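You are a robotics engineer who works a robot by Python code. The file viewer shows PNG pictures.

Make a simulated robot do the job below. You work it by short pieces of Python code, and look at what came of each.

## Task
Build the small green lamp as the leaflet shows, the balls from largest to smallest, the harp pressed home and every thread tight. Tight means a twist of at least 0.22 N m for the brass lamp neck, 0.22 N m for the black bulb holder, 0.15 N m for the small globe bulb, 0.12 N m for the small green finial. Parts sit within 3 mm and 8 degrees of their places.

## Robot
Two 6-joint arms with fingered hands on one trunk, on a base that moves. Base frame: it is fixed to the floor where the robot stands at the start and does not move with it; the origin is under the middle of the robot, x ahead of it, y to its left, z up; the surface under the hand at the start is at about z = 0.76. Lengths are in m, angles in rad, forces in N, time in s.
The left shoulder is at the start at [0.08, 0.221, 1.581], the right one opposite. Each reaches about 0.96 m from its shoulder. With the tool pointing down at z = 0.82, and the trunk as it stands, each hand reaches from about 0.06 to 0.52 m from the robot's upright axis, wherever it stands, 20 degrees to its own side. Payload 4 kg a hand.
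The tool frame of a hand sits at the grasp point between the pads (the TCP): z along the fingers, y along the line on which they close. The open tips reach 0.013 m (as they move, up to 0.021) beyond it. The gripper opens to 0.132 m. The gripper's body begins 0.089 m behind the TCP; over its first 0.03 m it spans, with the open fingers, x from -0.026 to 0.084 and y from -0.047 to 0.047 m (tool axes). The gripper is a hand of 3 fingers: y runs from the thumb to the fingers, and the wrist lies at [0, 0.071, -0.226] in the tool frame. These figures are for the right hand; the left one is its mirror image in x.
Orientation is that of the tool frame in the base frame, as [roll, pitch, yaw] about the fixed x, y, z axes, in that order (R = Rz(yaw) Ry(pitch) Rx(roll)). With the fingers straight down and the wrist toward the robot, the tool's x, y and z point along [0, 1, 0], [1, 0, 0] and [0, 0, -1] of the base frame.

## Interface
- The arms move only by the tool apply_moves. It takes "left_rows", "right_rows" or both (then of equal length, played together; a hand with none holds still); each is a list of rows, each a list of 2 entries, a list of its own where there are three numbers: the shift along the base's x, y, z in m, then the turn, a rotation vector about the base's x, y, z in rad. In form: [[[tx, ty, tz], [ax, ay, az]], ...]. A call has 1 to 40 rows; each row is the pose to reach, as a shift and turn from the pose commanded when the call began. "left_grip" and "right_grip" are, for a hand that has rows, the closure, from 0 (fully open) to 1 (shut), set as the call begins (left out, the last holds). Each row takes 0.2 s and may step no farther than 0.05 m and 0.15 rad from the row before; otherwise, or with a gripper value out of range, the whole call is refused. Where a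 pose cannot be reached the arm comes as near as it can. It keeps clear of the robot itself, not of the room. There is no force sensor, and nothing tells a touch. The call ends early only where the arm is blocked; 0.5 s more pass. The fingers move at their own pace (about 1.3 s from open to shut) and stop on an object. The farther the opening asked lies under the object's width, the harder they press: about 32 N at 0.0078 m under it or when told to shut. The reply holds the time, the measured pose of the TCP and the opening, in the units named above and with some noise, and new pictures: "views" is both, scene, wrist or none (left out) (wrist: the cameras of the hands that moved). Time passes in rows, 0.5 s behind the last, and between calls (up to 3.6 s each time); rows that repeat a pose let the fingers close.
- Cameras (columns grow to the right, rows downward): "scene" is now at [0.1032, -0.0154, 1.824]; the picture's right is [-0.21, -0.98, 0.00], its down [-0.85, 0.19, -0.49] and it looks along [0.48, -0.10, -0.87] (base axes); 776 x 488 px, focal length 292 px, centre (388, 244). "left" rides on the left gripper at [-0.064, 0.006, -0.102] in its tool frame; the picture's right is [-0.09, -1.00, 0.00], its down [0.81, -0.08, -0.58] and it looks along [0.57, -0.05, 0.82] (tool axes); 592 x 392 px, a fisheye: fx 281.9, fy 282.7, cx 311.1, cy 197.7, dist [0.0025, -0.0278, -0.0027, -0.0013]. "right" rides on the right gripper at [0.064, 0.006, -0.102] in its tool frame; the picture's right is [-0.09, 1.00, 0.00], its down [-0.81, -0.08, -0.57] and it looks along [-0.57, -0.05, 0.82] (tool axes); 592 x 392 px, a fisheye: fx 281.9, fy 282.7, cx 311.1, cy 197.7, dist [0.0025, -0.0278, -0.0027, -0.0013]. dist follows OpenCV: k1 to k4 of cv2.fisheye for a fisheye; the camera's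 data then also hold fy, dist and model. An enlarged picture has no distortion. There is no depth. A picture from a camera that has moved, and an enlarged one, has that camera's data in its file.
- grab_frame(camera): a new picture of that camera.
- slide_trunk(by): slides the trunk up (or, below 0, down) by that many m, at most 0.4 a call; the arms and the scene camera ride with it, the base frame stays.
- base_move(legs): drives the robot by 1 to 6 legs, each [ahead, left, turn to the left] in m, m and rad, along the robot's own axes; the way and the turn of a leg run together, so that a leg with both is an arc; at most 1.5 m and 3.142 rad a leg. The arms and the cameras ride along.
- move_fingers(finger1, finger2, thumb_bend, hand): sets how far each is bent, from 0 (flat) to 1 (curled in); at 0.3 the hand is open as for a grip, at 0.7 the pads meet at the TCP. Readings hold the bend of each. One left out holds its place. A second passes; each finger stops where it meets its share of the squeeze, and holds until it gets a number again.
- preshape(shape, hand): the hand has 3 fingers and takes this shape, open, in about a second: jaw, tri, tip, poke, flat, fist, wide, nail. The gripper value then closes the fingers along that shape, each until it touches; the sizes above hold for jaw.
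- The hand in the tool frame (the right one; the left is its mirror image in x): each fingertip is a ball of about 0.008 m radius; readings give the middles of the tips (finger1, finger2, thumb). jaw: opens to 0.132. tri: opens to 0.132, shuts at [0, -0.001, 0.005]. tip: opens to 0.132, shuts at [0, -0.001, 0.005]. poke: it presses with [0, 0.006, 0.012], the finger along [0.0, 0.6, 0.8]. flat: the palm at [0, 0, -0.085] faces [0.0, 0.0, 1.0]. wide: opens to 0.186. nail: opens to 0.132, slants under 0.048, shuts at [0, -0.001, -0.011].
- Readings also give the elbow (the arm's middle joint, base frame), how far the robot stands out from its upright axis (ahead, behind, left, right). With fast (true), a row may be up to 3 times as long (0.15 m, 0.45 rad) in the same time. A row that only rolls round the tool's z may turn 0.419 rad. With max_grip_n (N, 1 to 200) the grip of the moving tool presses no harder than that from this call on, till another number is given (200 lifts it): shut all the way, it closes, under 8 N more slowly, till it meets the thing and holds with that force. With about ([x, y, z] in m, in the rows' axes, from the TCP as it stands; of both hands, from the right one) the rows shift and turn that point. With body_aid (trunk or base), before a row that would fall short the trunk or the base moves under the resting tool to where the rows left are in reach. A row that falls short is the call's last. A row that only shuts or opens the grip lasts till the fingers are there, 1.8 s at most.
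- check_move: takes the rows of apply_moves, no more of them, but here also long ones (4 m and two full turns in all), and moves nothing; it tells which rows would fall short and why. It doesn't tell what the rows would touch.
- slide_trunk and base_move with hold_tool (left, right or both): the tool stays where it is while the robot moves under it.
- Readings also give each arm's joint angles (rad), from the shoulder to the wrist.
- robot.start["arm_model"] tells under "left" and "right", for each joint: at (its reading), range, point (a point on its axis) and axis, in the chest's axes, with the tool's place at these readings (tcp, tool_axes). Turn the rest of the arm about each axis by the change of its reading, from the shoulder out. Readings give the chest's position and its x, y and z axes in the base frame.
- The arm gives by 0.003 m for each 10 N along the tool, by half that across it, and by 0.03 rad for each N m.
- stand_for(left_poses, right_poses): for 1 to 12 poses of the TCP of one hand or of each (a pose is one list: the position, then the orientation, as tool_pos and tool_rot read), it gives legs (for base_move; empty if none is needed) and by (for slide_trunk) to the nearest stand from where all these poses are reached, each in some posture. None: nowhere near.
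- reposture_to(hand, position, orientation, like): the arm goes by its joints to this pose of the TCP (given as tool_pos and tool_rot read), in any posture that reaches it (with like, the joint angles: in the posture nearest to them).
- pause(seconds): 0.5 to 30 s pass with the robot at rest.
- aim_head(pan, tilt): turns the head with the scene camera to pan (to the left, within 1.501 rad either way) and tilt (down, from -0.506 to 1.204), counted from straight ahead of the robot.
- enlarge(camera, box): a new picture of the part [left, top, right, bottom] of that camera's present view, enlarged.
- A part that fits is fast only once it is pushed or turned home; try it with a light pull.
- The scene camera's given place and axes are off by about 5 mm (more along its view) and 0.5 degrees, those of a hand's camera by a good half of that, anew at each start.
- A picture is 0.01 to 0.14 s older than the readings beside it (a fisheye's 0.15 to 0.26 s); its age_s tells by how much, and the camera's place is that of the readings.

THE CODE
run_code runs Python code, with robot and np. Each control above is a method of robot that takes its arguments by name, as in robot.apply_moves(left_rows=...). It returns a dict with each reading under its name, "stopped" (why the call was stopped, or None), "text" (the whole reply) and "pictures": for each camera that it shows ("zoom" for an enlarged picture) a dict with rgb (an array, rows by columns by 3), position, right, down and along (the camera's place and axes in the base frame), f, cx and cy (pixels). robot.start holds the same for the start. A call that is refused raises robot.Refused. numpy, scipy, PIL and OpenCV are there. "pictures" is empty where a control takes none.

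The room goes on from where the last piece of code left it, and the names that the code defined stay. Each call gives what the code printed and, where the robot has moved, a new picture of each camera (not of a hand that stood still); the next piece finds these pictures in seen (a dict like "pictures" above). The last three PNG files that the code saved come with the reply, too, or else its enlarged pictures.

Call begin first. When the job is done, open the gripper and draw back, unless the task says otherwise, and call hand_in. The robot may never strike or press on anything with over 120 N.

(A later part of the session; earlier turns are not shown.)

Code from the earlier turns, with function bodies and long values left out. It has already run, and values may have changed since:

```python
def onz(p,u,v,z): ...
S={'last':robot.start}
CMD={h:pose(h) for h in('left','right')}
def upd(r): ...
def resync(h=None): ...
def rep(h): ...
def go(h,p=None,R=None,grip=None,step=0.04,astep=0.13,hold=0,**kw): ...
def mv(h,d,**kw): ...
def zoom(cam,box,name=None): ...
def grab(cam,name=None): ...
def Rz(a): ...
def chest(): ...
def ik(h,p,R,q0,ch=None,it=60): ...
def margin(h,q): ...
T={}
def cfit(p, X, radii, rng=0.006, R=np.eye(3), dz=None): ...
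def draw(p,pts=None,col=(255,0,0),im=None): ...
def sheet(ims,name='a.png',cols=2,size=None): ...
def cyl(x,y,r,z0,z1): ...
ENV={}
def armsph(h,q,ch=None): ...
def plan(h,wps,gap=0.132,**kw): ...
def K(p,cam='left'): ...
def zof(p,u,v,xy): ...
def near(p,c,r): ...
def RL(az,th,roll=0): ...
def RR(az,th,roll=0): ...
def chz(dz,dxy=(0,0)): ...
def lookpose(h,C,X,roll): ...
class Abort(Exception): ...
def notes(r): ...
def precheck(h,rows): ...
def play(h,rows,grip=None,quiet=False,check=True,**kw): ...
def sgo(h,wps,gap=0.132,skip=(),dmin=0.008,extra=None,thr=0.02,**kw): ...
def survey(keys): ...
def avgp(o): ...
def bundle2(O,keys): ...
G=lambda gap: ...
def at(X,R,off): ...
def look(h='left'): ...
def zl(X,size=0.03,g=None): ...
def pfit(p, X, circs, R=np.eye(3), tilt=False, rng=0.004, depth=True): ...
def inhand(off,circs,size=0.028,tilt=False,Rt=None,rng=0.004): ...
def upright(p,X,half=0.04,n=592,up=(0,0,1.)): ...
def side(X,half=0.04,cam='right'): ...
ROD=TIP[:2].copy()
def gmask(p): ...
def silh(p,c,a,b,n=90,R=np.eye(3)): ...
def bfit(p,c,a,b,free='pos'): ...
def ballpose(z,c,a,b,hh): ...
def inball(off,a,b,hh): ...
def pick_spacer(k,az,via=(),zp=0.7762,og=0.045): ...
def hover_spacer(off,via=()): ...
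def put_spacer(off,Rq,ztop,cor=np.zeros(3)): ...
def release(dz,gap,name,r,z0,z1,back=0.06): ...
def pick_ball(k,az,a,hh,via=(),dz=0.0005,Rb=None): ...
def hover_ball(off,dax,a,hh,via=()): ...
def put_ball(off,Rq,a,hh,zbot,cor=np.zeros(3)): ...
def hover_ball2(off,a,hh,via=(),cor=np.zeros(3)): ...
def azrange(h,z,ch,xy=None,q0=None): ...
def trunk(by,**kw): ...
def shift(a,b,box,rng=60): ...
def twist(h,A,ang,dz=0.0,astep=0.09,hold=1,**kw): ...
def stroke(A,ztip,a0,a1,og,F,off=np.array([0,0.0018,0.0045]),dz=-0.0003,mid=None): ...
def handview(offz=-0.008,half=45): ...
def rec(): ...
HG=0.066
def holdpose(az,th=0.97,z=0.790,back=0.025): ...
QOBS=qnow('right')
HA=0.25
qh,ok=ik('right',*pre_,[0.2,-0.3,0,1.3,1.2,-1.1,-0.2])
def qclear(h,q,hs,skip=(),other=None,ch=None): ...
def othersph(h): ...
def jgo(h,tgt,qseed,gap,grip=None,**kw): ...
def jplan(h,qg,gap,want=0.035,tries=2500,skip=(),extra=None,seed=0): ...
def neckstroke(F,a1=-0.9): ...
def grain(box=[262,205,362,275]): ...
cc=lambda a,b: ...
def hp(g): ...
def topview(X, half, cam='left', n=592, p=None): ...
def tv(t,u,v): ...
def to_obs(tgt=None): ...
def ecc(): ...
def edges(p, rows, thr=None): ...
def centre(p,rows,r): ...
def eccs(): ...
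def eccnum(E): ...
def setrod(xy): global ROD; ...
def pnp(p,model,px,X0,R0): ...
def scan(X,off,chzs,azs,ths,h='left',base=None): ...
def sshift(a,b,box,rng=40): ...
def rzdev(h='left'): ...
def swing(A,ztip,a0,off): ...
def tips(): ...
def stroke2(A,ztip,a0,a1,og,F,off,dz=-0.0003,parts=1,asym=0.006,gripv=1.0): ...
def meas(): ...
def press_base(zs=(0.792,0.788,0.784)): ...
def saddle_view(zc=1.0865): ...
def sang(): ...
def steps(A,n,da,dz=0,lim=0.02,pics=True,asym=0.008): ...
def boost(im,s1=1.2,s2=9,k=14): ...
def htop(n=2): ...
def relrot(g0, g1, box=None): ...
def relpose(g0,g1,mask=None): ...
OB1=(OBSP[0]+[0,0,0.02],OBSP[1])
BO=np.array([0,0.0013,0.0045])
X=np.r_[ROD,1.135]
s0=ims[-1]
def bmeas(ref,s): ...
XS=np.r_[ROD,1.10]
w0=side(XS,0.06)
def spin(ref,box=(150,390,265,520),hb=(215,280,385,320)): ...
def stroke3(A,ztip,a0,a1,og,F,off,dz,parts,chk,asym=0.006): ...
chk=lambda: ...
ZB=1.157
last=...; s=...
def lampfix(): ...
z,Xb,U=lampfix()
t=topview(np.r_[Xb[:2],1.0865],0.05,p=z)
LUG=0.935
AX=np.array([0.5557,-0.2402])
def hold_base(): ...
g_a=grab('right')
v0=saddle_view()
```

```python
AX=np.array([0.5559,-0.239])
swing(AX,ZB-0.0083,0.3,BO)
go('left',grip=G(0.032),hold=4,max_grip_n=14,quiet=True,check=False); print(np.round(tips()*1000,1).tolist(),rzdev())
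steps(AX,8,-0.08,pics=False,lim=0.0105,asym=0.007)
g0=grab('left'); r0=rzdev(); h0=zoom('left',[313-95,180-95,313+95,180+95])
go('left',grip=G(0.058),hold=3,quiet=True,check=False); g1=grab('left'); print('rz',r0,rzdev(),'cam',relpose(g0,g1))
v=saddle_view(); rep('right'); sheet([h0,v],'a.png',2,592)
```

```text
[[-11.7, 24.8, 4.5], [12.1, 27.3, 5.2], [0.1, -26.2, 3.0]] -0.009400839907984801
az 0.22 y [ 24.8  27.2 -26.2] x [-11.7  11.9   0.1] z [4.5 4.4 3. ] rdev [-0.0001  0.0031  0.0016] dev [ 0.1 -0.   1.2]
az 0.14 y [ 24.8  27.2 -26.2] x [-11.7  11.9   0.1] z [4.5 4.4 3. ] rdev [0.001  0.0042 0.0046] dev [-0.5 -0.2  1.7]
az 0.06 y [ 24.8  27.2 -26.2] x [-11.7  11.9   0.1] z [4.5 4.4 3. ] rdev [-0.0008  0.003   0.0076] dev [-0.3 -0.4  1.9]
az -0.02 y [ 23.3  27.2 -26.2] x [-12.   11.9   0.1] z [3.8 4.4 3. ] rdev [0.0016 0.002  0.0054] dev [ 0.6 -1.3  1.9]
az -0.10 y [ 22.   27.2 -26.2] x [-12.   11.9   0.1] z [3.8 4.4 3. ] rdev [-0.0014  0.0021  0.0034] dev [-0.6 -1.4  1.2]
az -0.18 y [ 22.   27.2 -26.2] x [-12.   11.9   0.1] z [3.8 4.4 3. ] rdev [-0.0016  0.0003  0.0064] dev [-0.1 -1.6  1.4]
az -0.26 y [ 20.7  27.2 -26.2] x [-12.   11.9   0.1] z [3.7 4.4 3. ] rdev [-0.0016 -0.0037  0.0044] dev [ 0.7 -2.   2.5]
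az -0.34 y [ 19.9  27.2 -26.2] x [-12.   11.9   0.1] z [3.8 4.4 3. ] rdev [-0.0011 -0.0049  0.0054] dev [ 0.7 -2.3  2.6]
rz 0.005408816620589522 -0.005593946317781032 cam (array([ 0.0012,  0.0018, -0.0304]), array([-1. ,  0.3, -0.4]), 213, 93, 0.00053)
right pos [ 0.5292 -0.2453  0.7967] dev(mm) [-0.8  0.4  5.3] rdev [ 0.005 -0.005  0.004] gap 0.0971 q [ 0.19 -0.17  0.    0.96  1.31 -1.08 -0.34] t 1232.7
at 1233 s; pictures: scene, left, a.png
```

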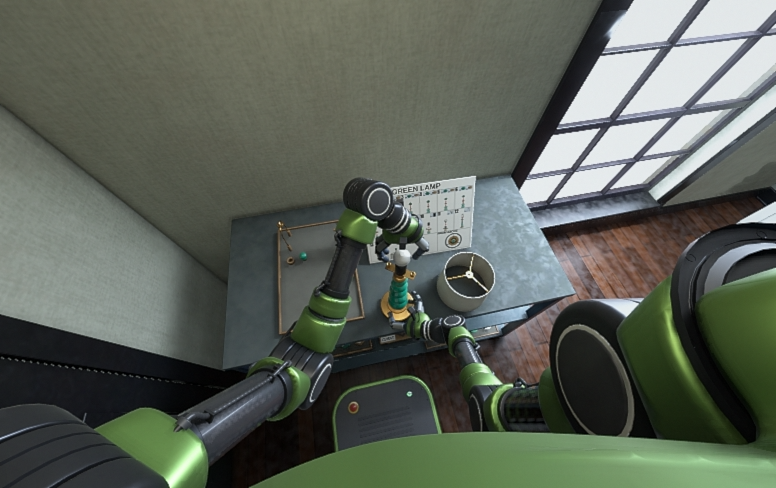

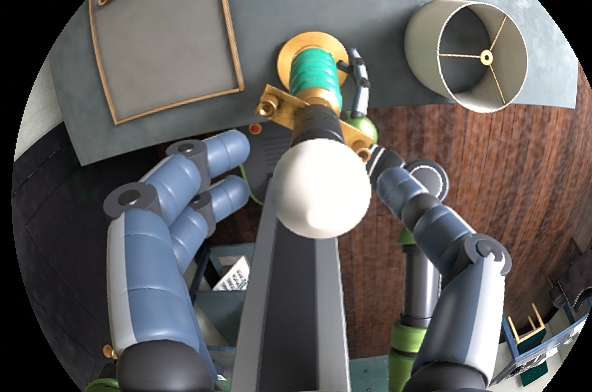

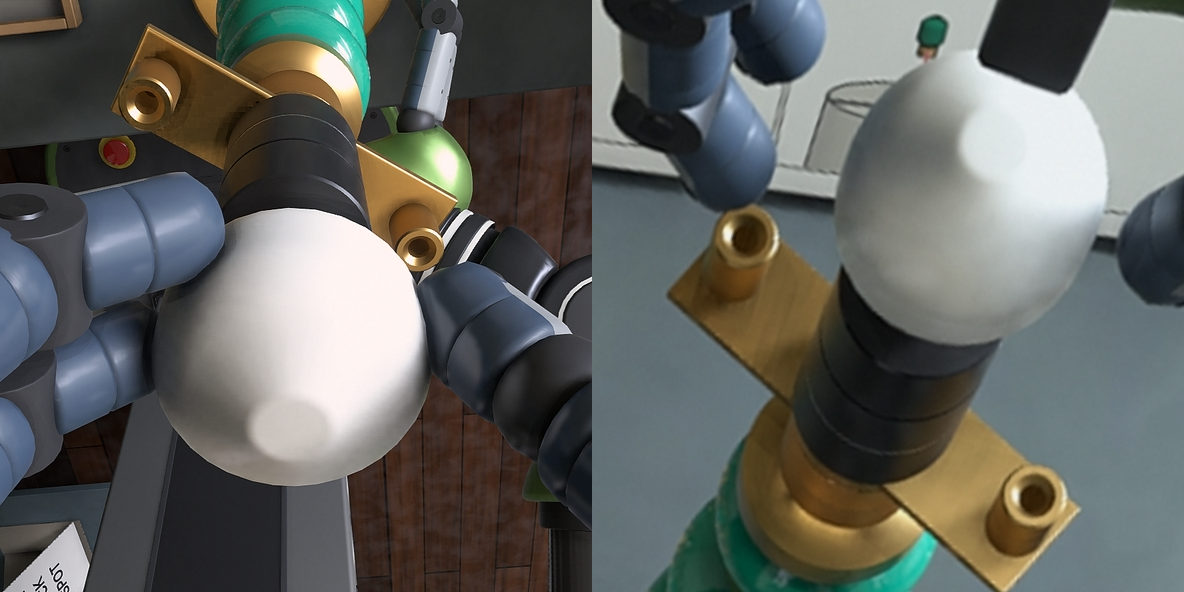

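```python
go('left',grip=G(0.066),hold=1,max_grip_n=200,quiet=True,check=False)
mv('left',[0,0,0.045],step=0.02,quiet=True)
to_obs(OB1)
sgo('left',[at(np.r_[ROD,1.215],RL(-0.3,0.5),BO)],gap=0.066,hold=2)
z,Xb,U=lampfix(); t=topview(np.r_[Xb[:2],1.0865],0.05,p=z)
sheet([t,side(np.r_[Xb[:2],1.11],0.075)],'a.png',2,592)
```

```text
end q [ 0.35 -0.35  0.    1.25  1.15 -1.22 -0.27] margin 0.78 jump 0.05 close: {'lbase': (0.0182, 'tip', 0), 'lstep': (0.0188, 'tip', 0)}
end clearances 0.031 0.096
path [[ 0.46 -0.42  0.    1.34  1.41 -1.29  0.85]
 [ 0.66 -0.25  0.    1.57  1.16 -1.56  1.82]
 [ 0.85 -0.04  0.    1.62  1.75 -1.72  1.99]]
right pos [ 0.5413 -0.4143  1.1221] dev(mm) [-0.4  2.   0.4] rdev [-0.     0.001 -0.004] gap 0.066 q [ 0.85 -0.06  0.    1.65  1.75 -1.72  2.  ] t 1244.0
right pos [ 0.5413 -0.4142  1.122 ] dev(mm) [-0.4  2.1  0.3] rdev [-0.     0.001 -0.004] gap 0.1312 q [ 0.85 -0.06  0.    1.65  1.75 -1.72  2.  ] t 1245.4
end q [-0.76  0.13  0.    2.19  0.36 -1.56  2.09] margin 0.18 jump 0.06 close: {}
left pos [ 0.5519 -0.2411  1.2203] dev(mm) [-0.5 -0.3  1.4] rdev [ 0.004  0.001 -0.008] gap 0.0657 q [-0.77  0.13  0.    2.21  0.35 -1.57  2.1 ] t 1246.7
bulb [ 0.552  -0.2431  1.152 ] 0.36806548886972684
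at 1247 s; pictures: scene, right, left, a.png
```

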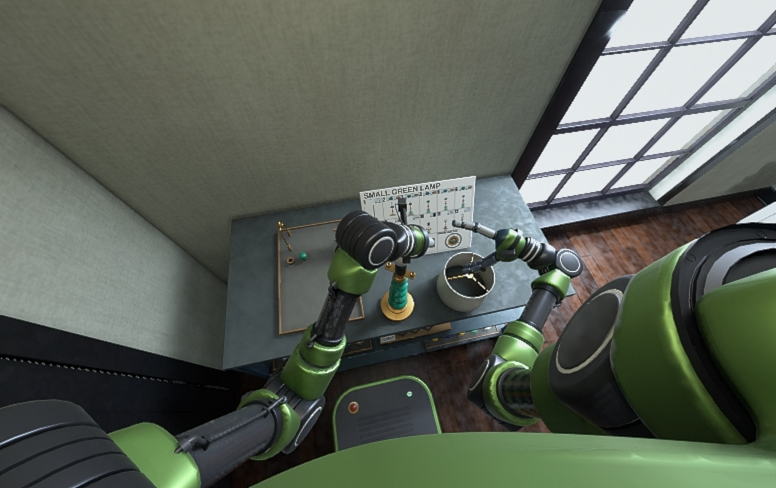

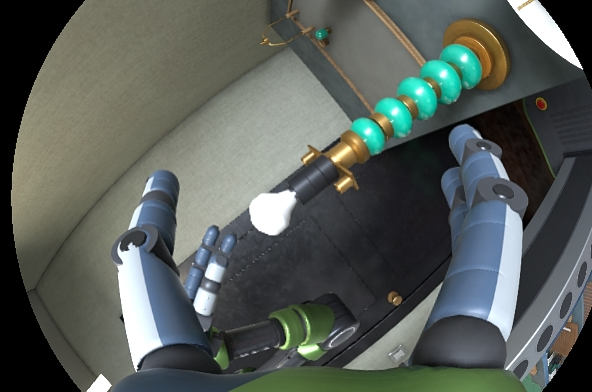

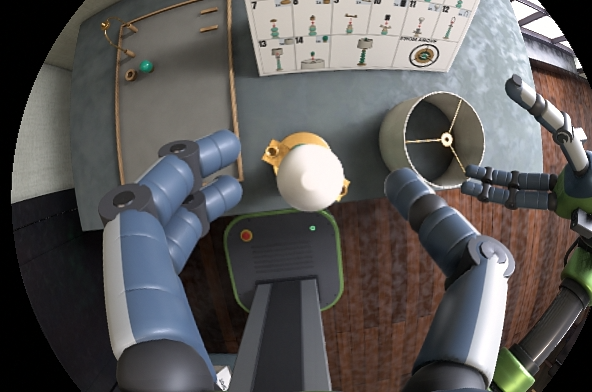

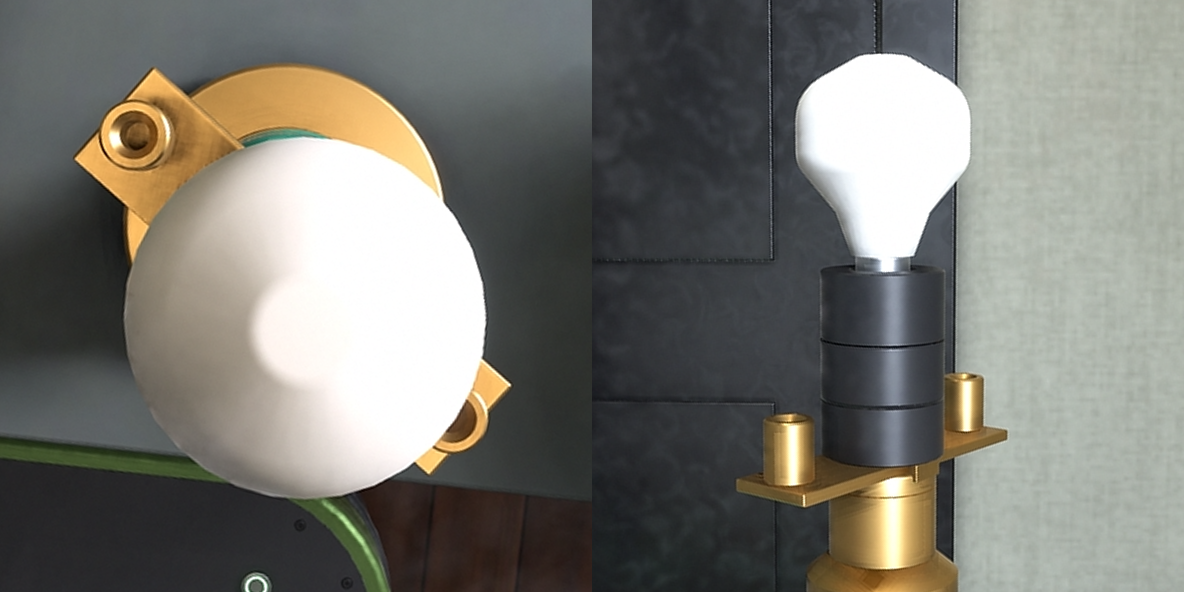

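```python
setrod([0.5535,-0.2428]); LUG=0.843; ENV['saddle']=('box',np.r_[ROD[:2],1.076],np.array([0.042,0.011,0.011]),Rz(LUG)); ENV['stI']=cyl(*ROD,0.022,1.117,1.172)
cp,cR=chest(); print(cp)
print('harp pick'); scan([0.939,0.092,0.898],BO,[1.45,1.4,1.35],[-0.3,-0.126,0.1],[0,0.2])
for dx in (0,-0.05,-0.1):
  for dy in (-0.15,-0.2,-0.25,-0.3,-0.35):
    ch=(cp+[dx-0.104*(-dy),dy,0],cR); out=[]
    for z in (1.20,1.25,1.31):
        q,ok=ik('left',np.r_[ROD,z],RL(LUG,0),[-0.2,0.3,0,2.0,0.3,-1.6,2.5],ch); out.append(np.round(q,2).tolist() if ok and z==1.2 else round(margin('left',q),2) if ok else None)
    qr,okr=ik('right',*OB1,QOBS,ch)
    print(dx,dy,out,'obs',okr and round(margin('right',qr),2))
```

```text
[ 0.1368 -0.0782  1.5758]
harp pick
chest 1.45
  th 0   -     -     -  
  th 0.2   -     -     -  
chest 1.4
  th 0   -     -     -  
  th 0.2   -     -    0.53
chest 1.35
  th 0   -     -     -  
  th 0.2  0.29  0.48  0.57
0 -0.15 [None, None, None] obs 0.66
0 -0.2 [[-0.32, 0.04, 0.0, 2.34, 0.2, -1.71, 2.93], np.float64(0.03), None] obs 0.67
0 -0.25 [[-0.16, 0.01, 0.0, 2.38, 0.29, -1.74, 2.83], np.float64(0.1), None] obs 0.66
0 -0.3 [[0.0, -0.0, 0.0, 2.39, 0.4, -1.78, 2.72], np.float64(0.07), None] obs 0.66
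0 -0.35 [[0.17, 0.01, 0.0, 2.38, 0.49, -1.82, 2.61], np.float64(0.03), None] obs 0.68
-0.05 -0.15 [[-0.39, 0.18, 0.0, 2.16, 0.15, -1.66, 2.98], np.float64(0.0), None] obs 0.75
-0.05 -0.2 [[-0.26, 0.15, 0.0, 2.21, 0.23, -1.69, 2.89], np.float64(0.08), None] obs 0.77
-0.05 -0.25 [[-0.13, 0.12, 0.0, 2.24, 0.32, -1.72, 2.8], np.float64(0.14), None] obs 0.76
-0.05 -0.3 [[0.02, 0.12, 0.0, 2.24, 0.4, -1.76, 2.7], np.float64(0.11), None] obs 0.76
-0.05 -0.35 [[0.16, 0.13, 0.0, 2.23, 0.48, -1.8, 2.61], np.float64(0.07), None] obs 0.79
-0.1 -0.15 [[-0.34, 0.28, 0.0, 2.01, 0.18, -1.62, 2.93], np.float64(0.05), np.float64(0.02)] obs 0.82
-0.1 -0.2 [[-0.22, 0.25, 0.0, 2.06, 0.26, -1.65, 2.85], np.float64(0.12), np.float64(0.06)] obs 0.89
-0.1 -0.25 [[-0.1, 0.23, 0.0, 2.08, 0.33, -1.69, 2.76], np.float64(0.19), np.float64(0.03)] obs 0.88
-0.1 -0.3 [[0.03, 0.23, 0.0, 2.09, 0.41, -1.72, 2.68], np.float64(0.16), np.float64(0.01)] obs 0.88
-0.1 -0.35 [[0.15, 0.24, 0.0, 2.07, 0.48, -1.76, 2.59], np.float64(0.13), None] obs 0.91
at 1247 s; pictures: none, as the robot has not moved
```

```python
scan([0.939,0.092,0.898],BO,[1.35,1.3,1.25],[-0.126],[0,0.1,0.2,0.3])
scan([0.939,0.092,0.95],BO,[1.35,1.3,1.25],[-0.126],[0,0.1,0.2,0.3])
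for th in (0,0.2,0.3):
    ch=(cp+[-0.09,-0.24,0],cR); print(th,[round(margin('left',q),2) if ok else None for q,ok in (ik('left',np.r_[ROD,z],RL(LUG,th),[-0.2,0.3,0,2.0,0.3,-1.6,2.5],ch) for z in (1.19,1.25,1.31))])
sgo('left',[(np.array([0.60,-0.17,1.23]),RL(-0.1,0.4)),(np.array([0.70,-0.02,1.24]),RL(0.0,0.4))],gap=0.066)
trunk(-0.25,hold_tool='right')
HD=np.array([0.939,0.092,0.903])
sgo('left',[at(HD+[-0.01,0,0.06],RL(-0.126,0.5),BO)],gap=0.066,hold=2)
z1=zl(HD,0.045); T['p1']=z1
sheet([z1,side(HD-[0,0,0.055],0.1)],'a.png',2,700)
```

```text
chest 1.35
  th 0   -  
  th 0.1   -  
  th 0.2  0.48
  th 0.3  0.48
chest 1.3
  th 0   -  
  th 0.1  0.39
  th 0.2  0.36
  th 0.3  0.38
chest 1.25
  th 0   -  
  th 0.1  0.28
  th 0.2  0.27
  th 0.3  0.29
chest 1.35
  th 0   -  
  th 0.1  0.38
  th 0.2  0.36
  th 0.3  0.38
chest 1.3
  th 0   -  
  th 0.1  0.27
  th 0.2  0.27
  th 0.3  0.29
chest 1.25
  th 0  0.25
  th 0.1  0.19
  th 0.2  0.19
  th 0.3  0.21
0 [np.float64(0.21), np.float64(0.15), None]
0.2 [np.float64(0.26), np.float64(0.22), np.float64(0.03)]
0.3 [np.float64(0.28), np.float64(0.25), np.float64(0.07)]
end q [-0.11  0.24  0.    2.15  0.62 -1.8   1.97] margin 0.21 jump 0.04 close: {}
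left pos [ 0.6996 -0.0175  1.2396] dev(mm) [-0.4  2.5 -0.4] rdev [ 0.001  0.005 -0.006] gap 0.0657 q [-0.11  0.24  0.    2.17  0.63 -1.82  1.98] t 1248.9
trunk [0.1387, -0.0773, 1.3288] None []
end q [ 0.17  0.68  0.    1.3   0.78 -1.62  1.39] margin 0.21 jump 0.07 close: {}
left pos [0.926  0.0903 0.9669] dev(mm) [-0.7 -0.7 -0. ] rdev [-0.004 -0.003 -0.003] gap 0.0657 q [ 0.17  0.67  0.    1.34  0.78 -1.63  1.4 ] t 1255.1
at 1255 s; pictures: scene, left, a.png
```

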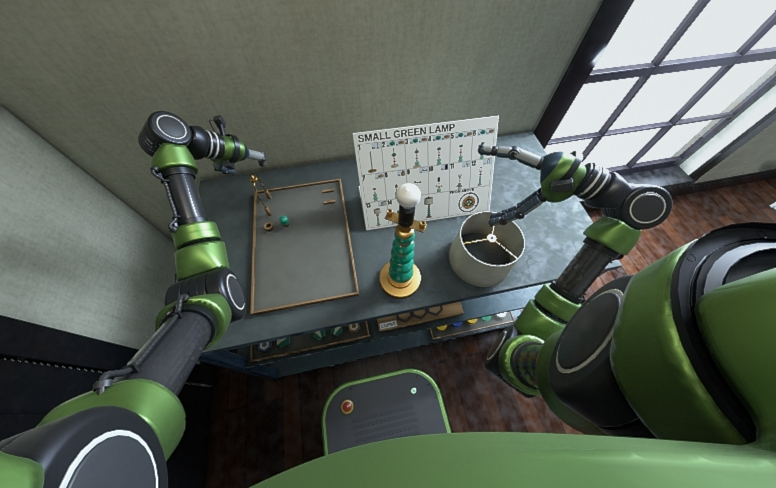

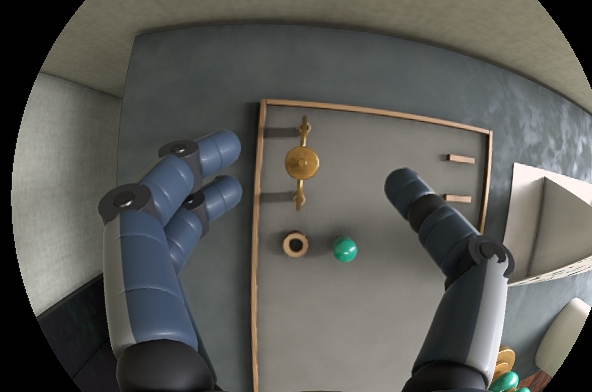

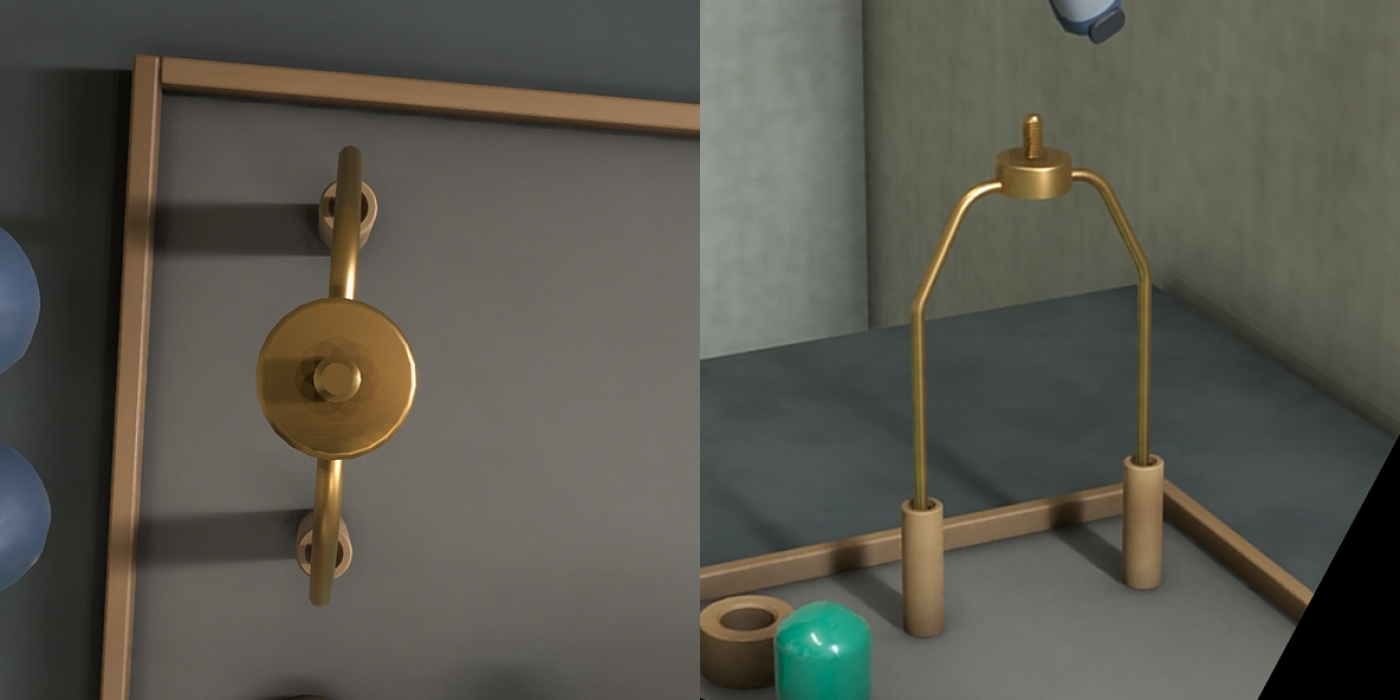

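```python
s=side(HD-[0,0,0.055],0.1); k=592/700; k1=z1['rgb'].shape[1]/700
Dc=onz(z1,336*k1,378*k1,0.903); e1=onz(z1,350*k1,146*k1,0.863); e2=onz(z1,320*k1,606*k1,0.863); print(Dc,e1,e2,np.linalg.norm(e1-e2),np.arctan2(*(e1-e2)[[1,0]]))
pa=onz(z1,348*k1,207*k1,0.804); pb=onz(z1,324*k1,553*k1,0.804); print('posts',pa,pb,np.linalg.norm(pa-pb))
print('disc r',80*k1/z1['f']*np.dot(Dc-z1['position'],z1['along']))
for n,(u,v),xy in (('baseN',(222,628),pb),('baseF',(442,581),pa),('postN',(222,505),pb),('disc top',(333,157),Dc),('disc bot',(334,190),Dc),('stud',(333,115),Dc),('bendN',(218,305),pb)):
    print(n,zof(s,u*k,v*k,xy))
```

```text
[0.9373 0.094  0.903 ] [0.9754 0.0891 0.863 ] [0.899  0.0977 0.863 ] 0.07682117731906281 -0.1124619259608002
posts [0.9733 0.0877 0.804 ] [0.9007 0.0962 0.804 ] 0.07309665511016523
disc r 0.011026921984606397
baseN [0.8984 0.0975 0.7681]
baseF [0.9704 0.0897 0.7674]
postN [0.8989 0.0972 0.8073]
disc top [0.9354 0.0952 0.9054]
disc bot [0.9356 0.0951 0.8958]
stud [0.9355 0.0952 0.9176]
bendN [0.8989 0.0972 0.8682]
at 1255 s; pictures: 2267_zoom.png
```

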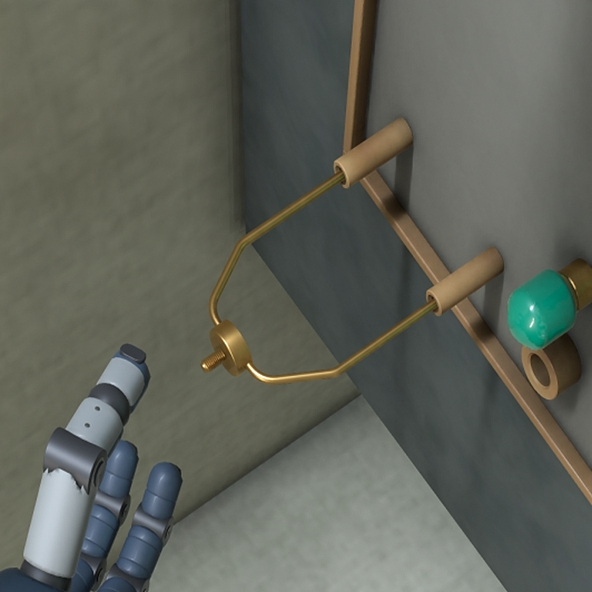

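```python
trunk(-0.03,hold_tool='right')
DC=np.array([0.9373,0.094,0.900]); DO=np.array([0,0.002,0.0045]); Rh=RL(-0.114,0.15)
go('left',grip=G(0.04),hold=1,quiet=True)
sgo('left',[at(DC+[0,0,0.03],Rh,DO)],gap=0.04,dmin=0.002,hold=1)
g=look(); bias=CMD['left'][0]-S['tp'][0]; print(bias)
sgo('left',[at(DC+bias,Rh,DO)],gap=0.04,dmin=0.002,step=0.01,hold=2)
a=zl(DC,0.035); b=side(DC,0.04); c=side(DC,0.04,'scene')
u,sc,U=cfit(a,DC+[0,0,0.0048],[0.011]); Xd=onz(a,*u,0.9048); print(Xd,sc,S['tp'][1].T@(Xd-[0,0,0.0048]-S['tp'][0]))
sheet([draw(a,U),b,c],'a.png',2,700)
```

```text
trunk [0.1389, -0.076, 1.2992] None []
end q [ 0.15  0.98  0.    0.79  0.72 -1.72  1.49] margin 0.29 jump 0.14 close: {'harpM': (0.0176, 'tip', 0), 'harpS': (0.0168, 'tip', 4)}
left pos [0.9358 0.0922 0.9332] dev(mm) [-0.6  0.1 -1.2] rdev [0.004 0.006 0.004] gap 0.0396 q [ 0.15  0.96  0.    0.85  0.72 -1.74  1.51] t 1258.8
[ 0.0008 -0.      0.0011]
end q [ 0.15  0.98  0.    0.72  0.71 -1.66  1.44] margin 0.32 jump 0.08 close: {'harpM': (0.0067, 'tip', 1), 'harpS': (0.0152, 'tip', 1)}
left pos [0.9358 0.0915 0.9044] dev(mm) [-1.4 -0.6 -1.1] rdev [0.003 0.004 0.004] gap 0.0396 q [ 0.15  0.95  0.    0.78  0.72 -1.68  1.46] t 1260.2
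[0.9362 0.0937 0.9048] 0.38677692203938235 [0.0005 0.002  0.0045]
at 1260 s; pictures: scene, left, a.png
```

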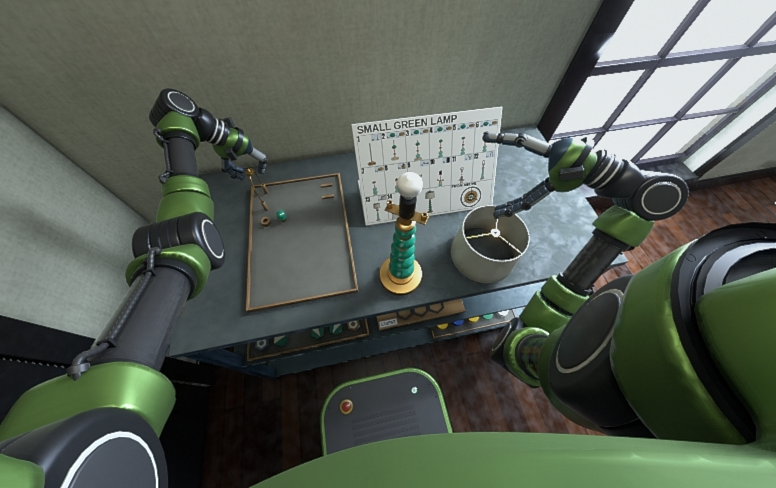

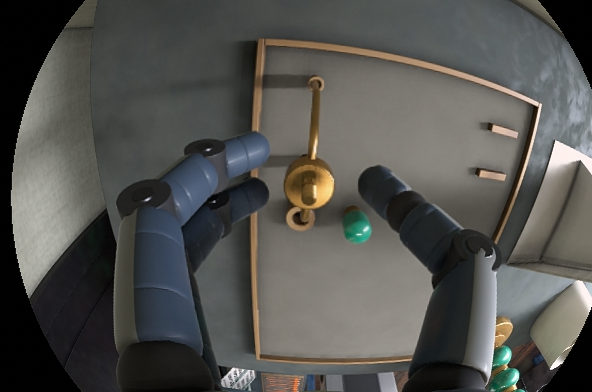

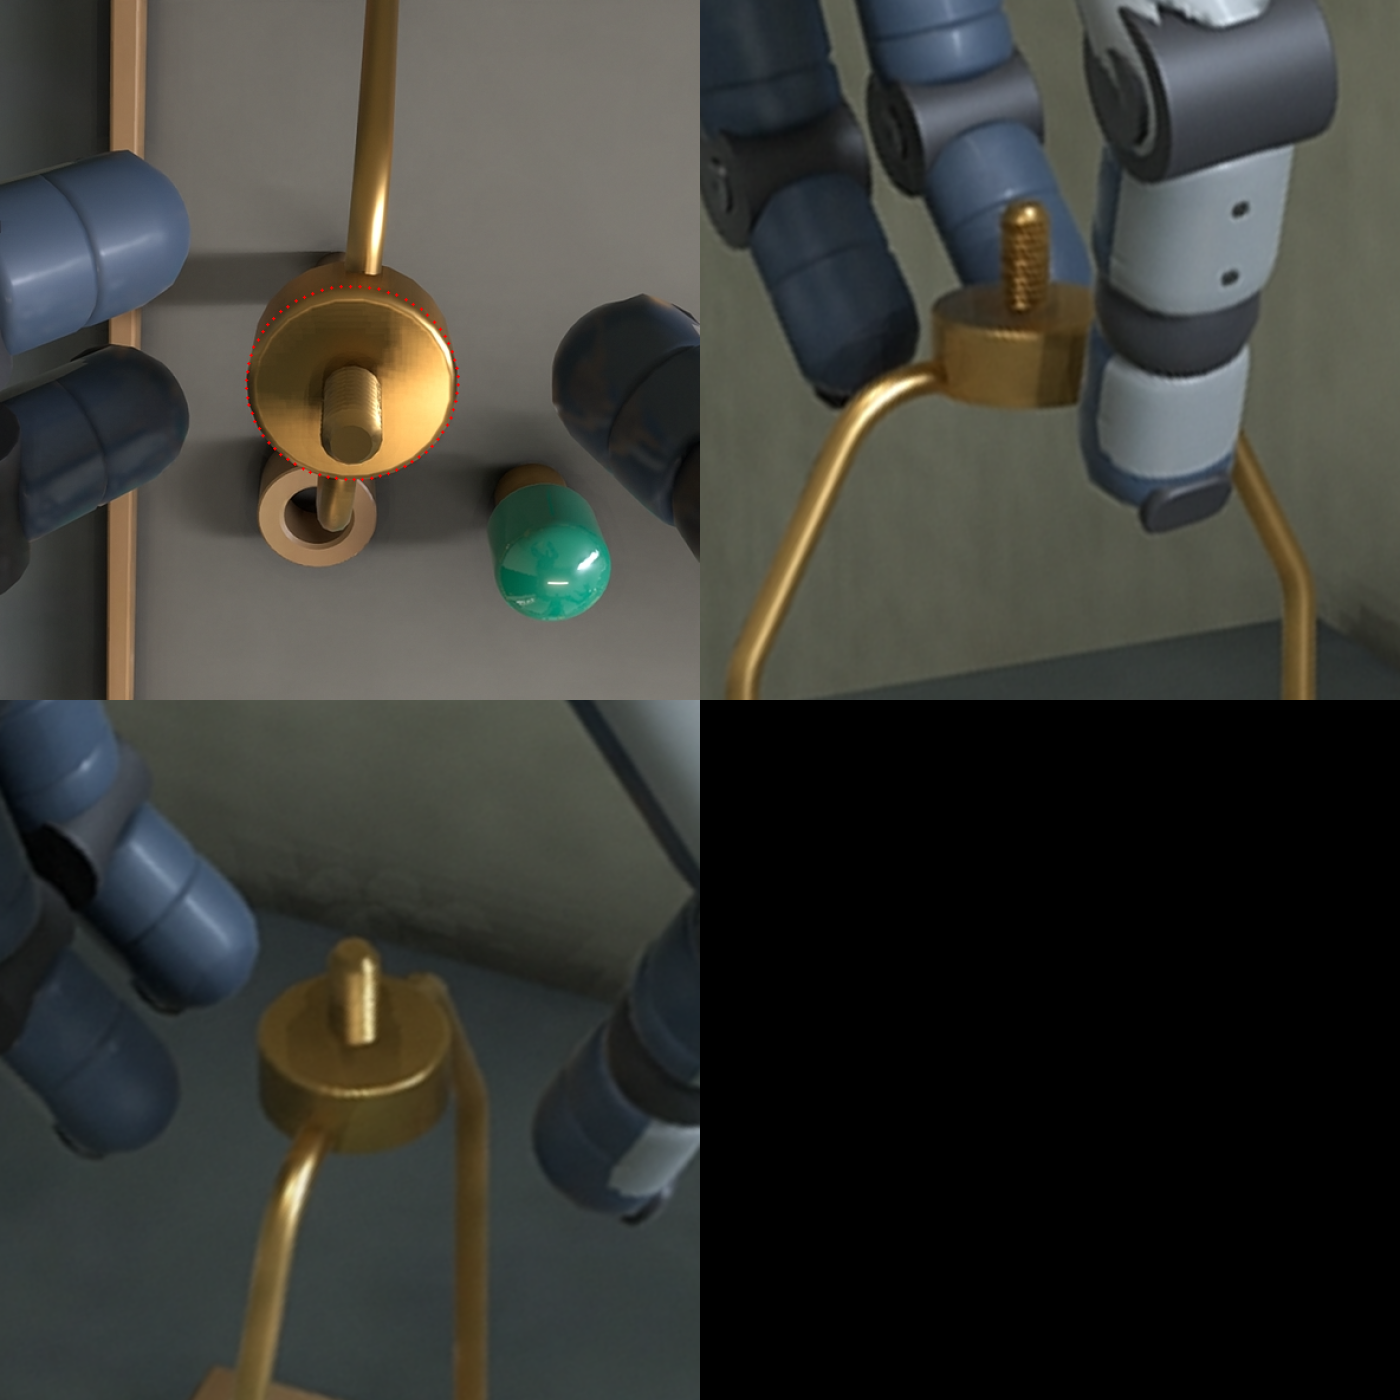

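```python
mv('left',[0.0004,0,0.0015],hold=1,quiet=True)
r=go('left',grip=1.0,hold=4,max_grip_n=12,check=False); print(tips())
V=DC-[0,0,0.04]; b0=side(V,0.11); c0=side(DC,0.04,'scene')
mv('left',[0,0,0.012],step=0.004,hold=1); b1=side(V,0.11)
sheet([b0,b1,c0,zl(DC+[0,0,0.012],0.035)],'a.png',2,600)
```

```text
left pos [0.9358 0.0922 0.9062] dev(mm) [-1.8  0.1 -0.8] rdev [0.003 0.004 0.004] gap 0.0141 q [ 0.15  0.95  0.    0.78  0.72 -1.68  1.46] t 1263.1
[[-0.0119  0.0114  0.0049]
 [ 0.0117  0.0131  0.005 ]
 [ 0.     -0.0165  0.0032]]
left pos [0.936  0.0925 0.9169] dev(mm) [-1.6  0.4 -2.1] rdev [0.003 0.004 0.004] gap 0.0147 q [ 0.15  0.96  0.    0.81  0.72 -1.71  1.48] t 1264.2
at 1264 s; pictures: scene, left, a.png
```

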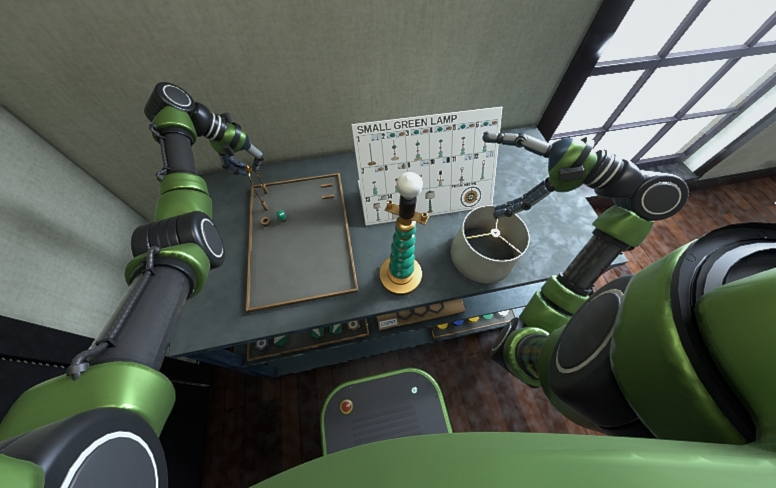

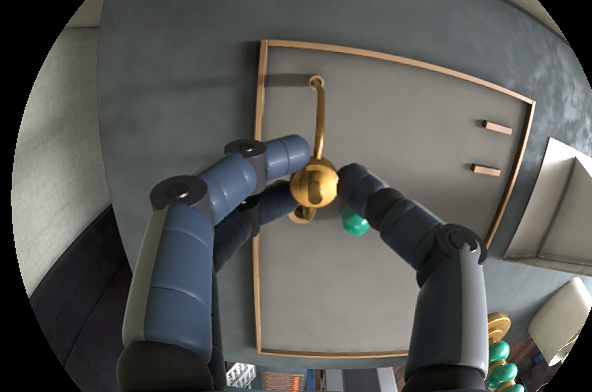

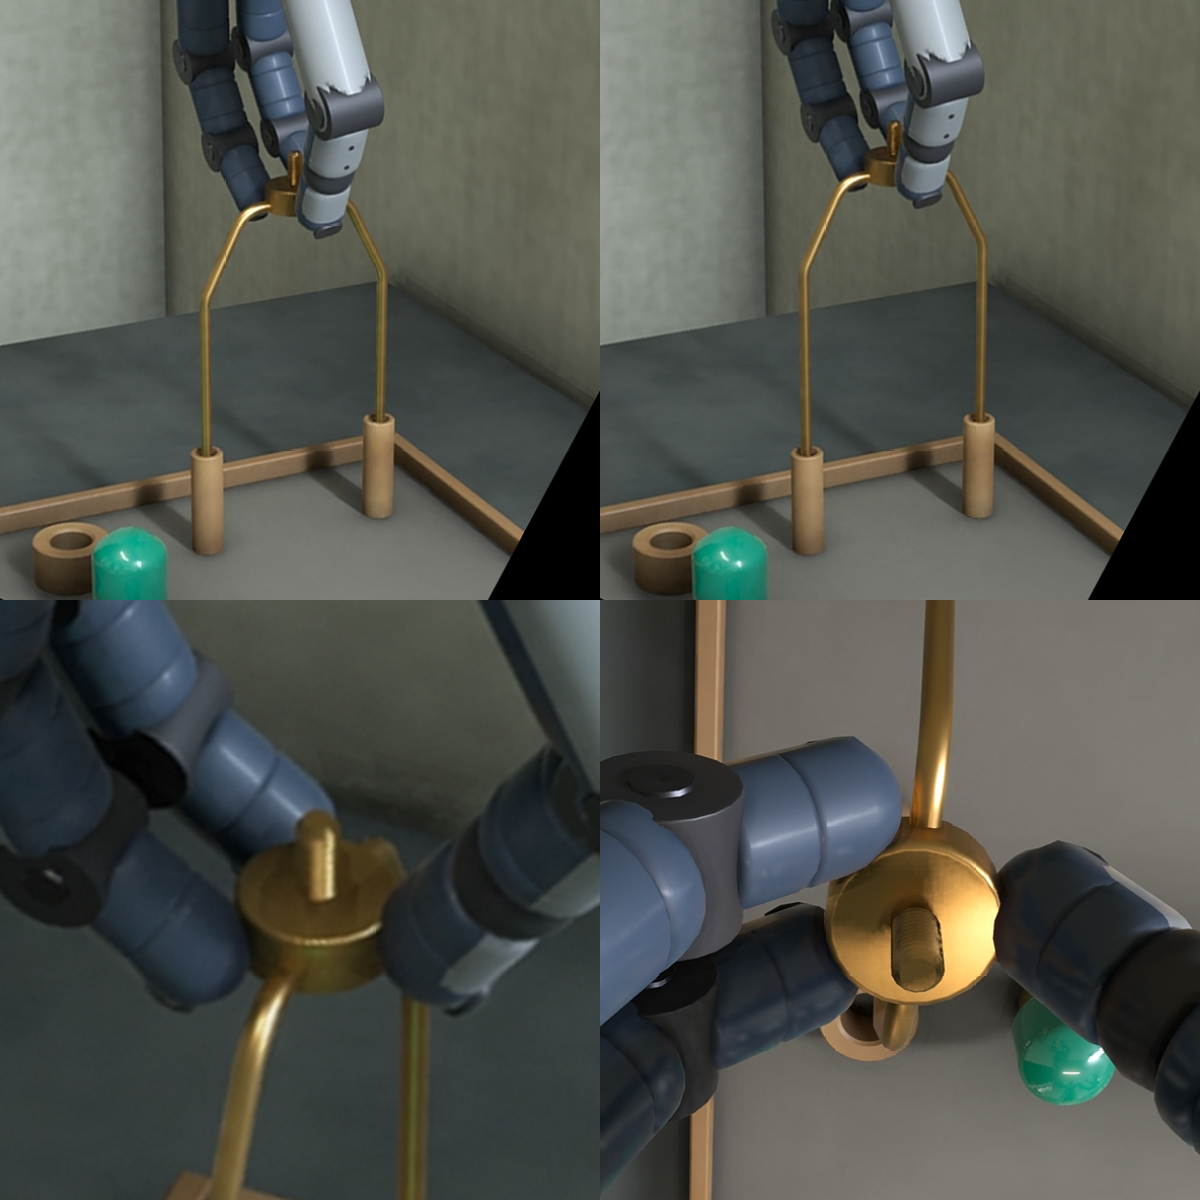

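```python
mv('left',[0,0,0.045],step=0.007,hold=1); print(tips())
b1=side(V+[0,0,0.03],0.11); c1=side(V+[0,0,0.03],0.11,'scene')
sheet([b1,c1],'a.png',2,700)
```

```text
left pos [0.936  0.0925 0.964 ] dev(mm) [-1.6  0.4 -0. ] rdev [0.003 0.004 0.004] gap 0.0146 q [ 0.15  0.98  0.    0.89  0.73 -1.79  1.56] t 1266.3
[[-0.0113  0.0102  0.005 ]
 [ 0.0117  0.0131  0.005 ]
 [ 0.     -0.0165  0.0032]]
at 1266 s; pictures: scene, left, a.png
```

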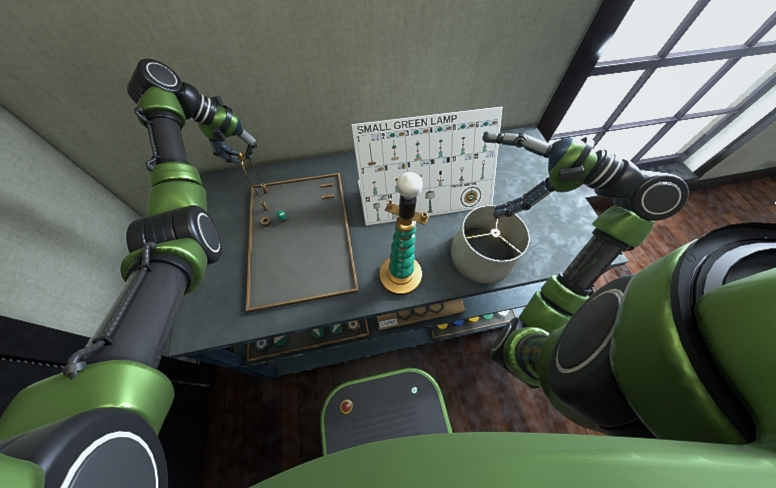

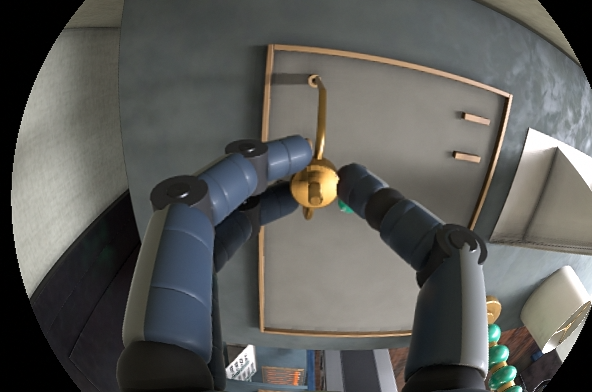

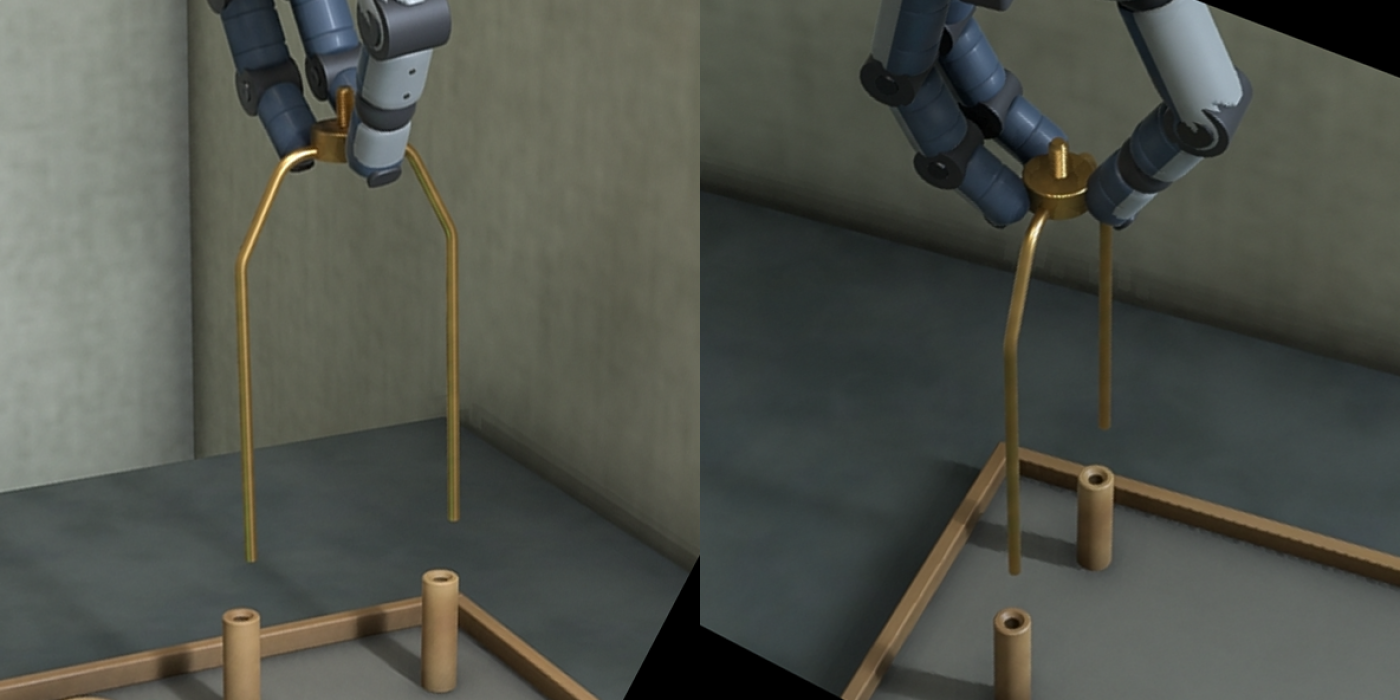

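```python
for k_ in ('harpL','harpM','harpS'): ENV.pop(k_)
ENV['post1']=cyl(0.9007,0.0962,0.007,0.76,0.81); ENV['post2']=cyl(0.9733,0.0877,0.007,0.76,0.81)
Rv=Rh.T@RL(-0.114,0)   # harp axes in the tool frame
held=np.array([np.r_[DO+Rv@[x,0,z],0.003] for x in(-0.035,0.035) for z in np.linspace(0.03,0.133,8)])
sgo('left',[(np.array([0.88,0.10,0.99]),RL(0,0.15)),(np.array([0.70,0.15,0.99]),RL(LUG,0.15))],gap=0.02,extra=held,step=0.025,astep=0.1)
trunk(0.277,hold_tool='right')
r=upd(robot.base_move(legs=[[-0.064,-0.248,0]],hold_tool='right')); resync(); print(r['stopped'],notes(r),r['robot x, y, heading'],r['chest position']); rep('left'); rep('right'); print(tips())
```

```text
end q [ 0.2   0.34  0.    2.18  0.42 -1.88  2.53] margin 0.11 jump 0.1 close: {'post1': (0.0189, 'held', 0), 'post2': (0.0194, 'held', 0)}
left pos [0.6969 0.1492 0.9896] dev(mm) [-3.1 -0.8 -0.4] rdev [ 0.004  0.004 -0.003] gap 0.0148 q [ 0.2   0.32  0.    2.2   0.43 -1.9   2.53] t 1269.3
trunk [0.139, -0.0778, 1.5735] None []
None [] [0.0455, -0.3125, -0.101] [0.0495, -0.3144, 1.5731]
left pos [ 0.6079 -0.0856  1.2669] dev(mm) [0. 0. 0.] rdev [0. 0. 0.] gap 0.0139 q [ 0.2   0.34  0.    2.2   0.43 -1.91  2.54] t 1279.5
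right pos [ 0.5417 -0.41    1.1218] dev(mm) [0. 0. 0.] rdev [0. 0. 0.] gap 0.1313 q [ 0.07 -0.22  0.    1.81  1.78 -0.95  1.84] t 1279.5
[[-0.0122  0.0092  0.0051]
 [ 0.0119  0.0117  0.0034]
 [-0.0004 -0.0171  0.0047]]
at 1280 s; pictures: scene, right, left
```

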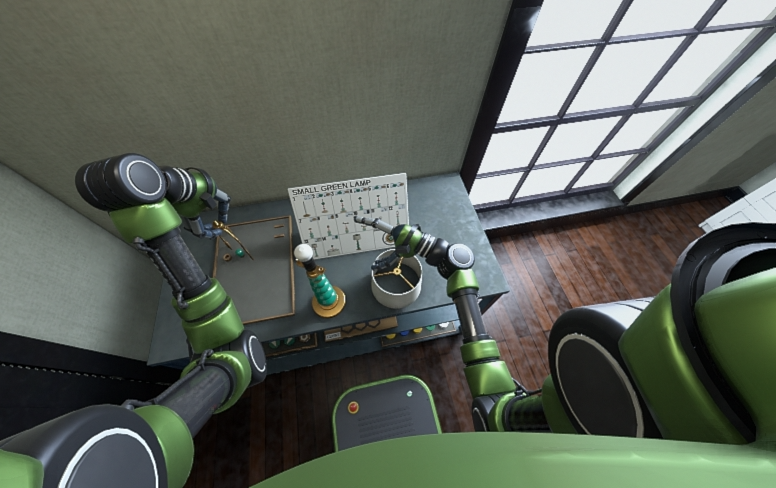

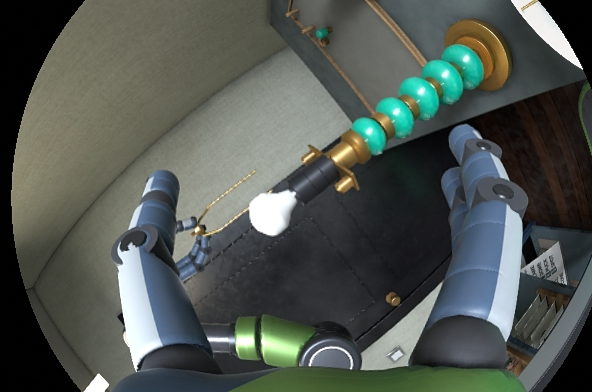

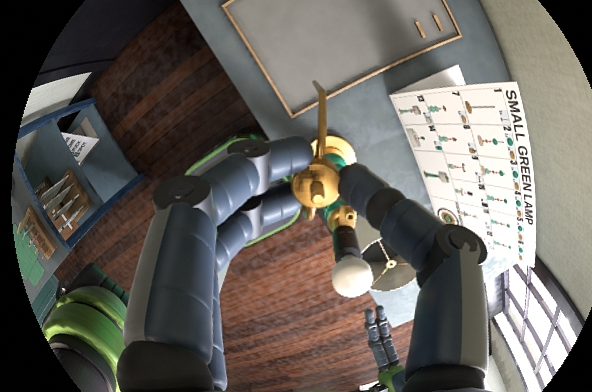

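```python
g=look(); CMD['left']=S['tp']
nn=np.array([-np.sin(LUG),np.cos(LUG),0]); lg=np.array([np.cos(LUG),np.sin(LUG),0]); Rp=RL(LUG,0.15)
sgo('left',[at(np.r_[ROD,1.245]+nn*0.07,Rp,DO)],gap=0.02,extra=held,step=0.025,hold=2)
X=np.r_[ROD,1.16]+nn*0.035
a=side(X,0.11); c=side(X,0.11,'scene'); b=zl(np.r_[ROD,1.11]+nn*0.03,0.085)
sheet([a,c,b],'a.png',2,700)
```

```text
end q [-0.16  0.1   0.    2.47  0.2  -1.88  2.75] margin 0.09 jump 0.04 close: {}
left pos [ 0.5027 -0.1977  1.2491] dev(mm) [ 0.4  0.4 -0.3] rdev [-0.006 -0.002  0.003] gap 0.0139 q [-0.16  0.09  0.    2.49  0.2  -1.88  2.75] t 1281.6
at 1282 s; pictures: scene, left, a.png
```

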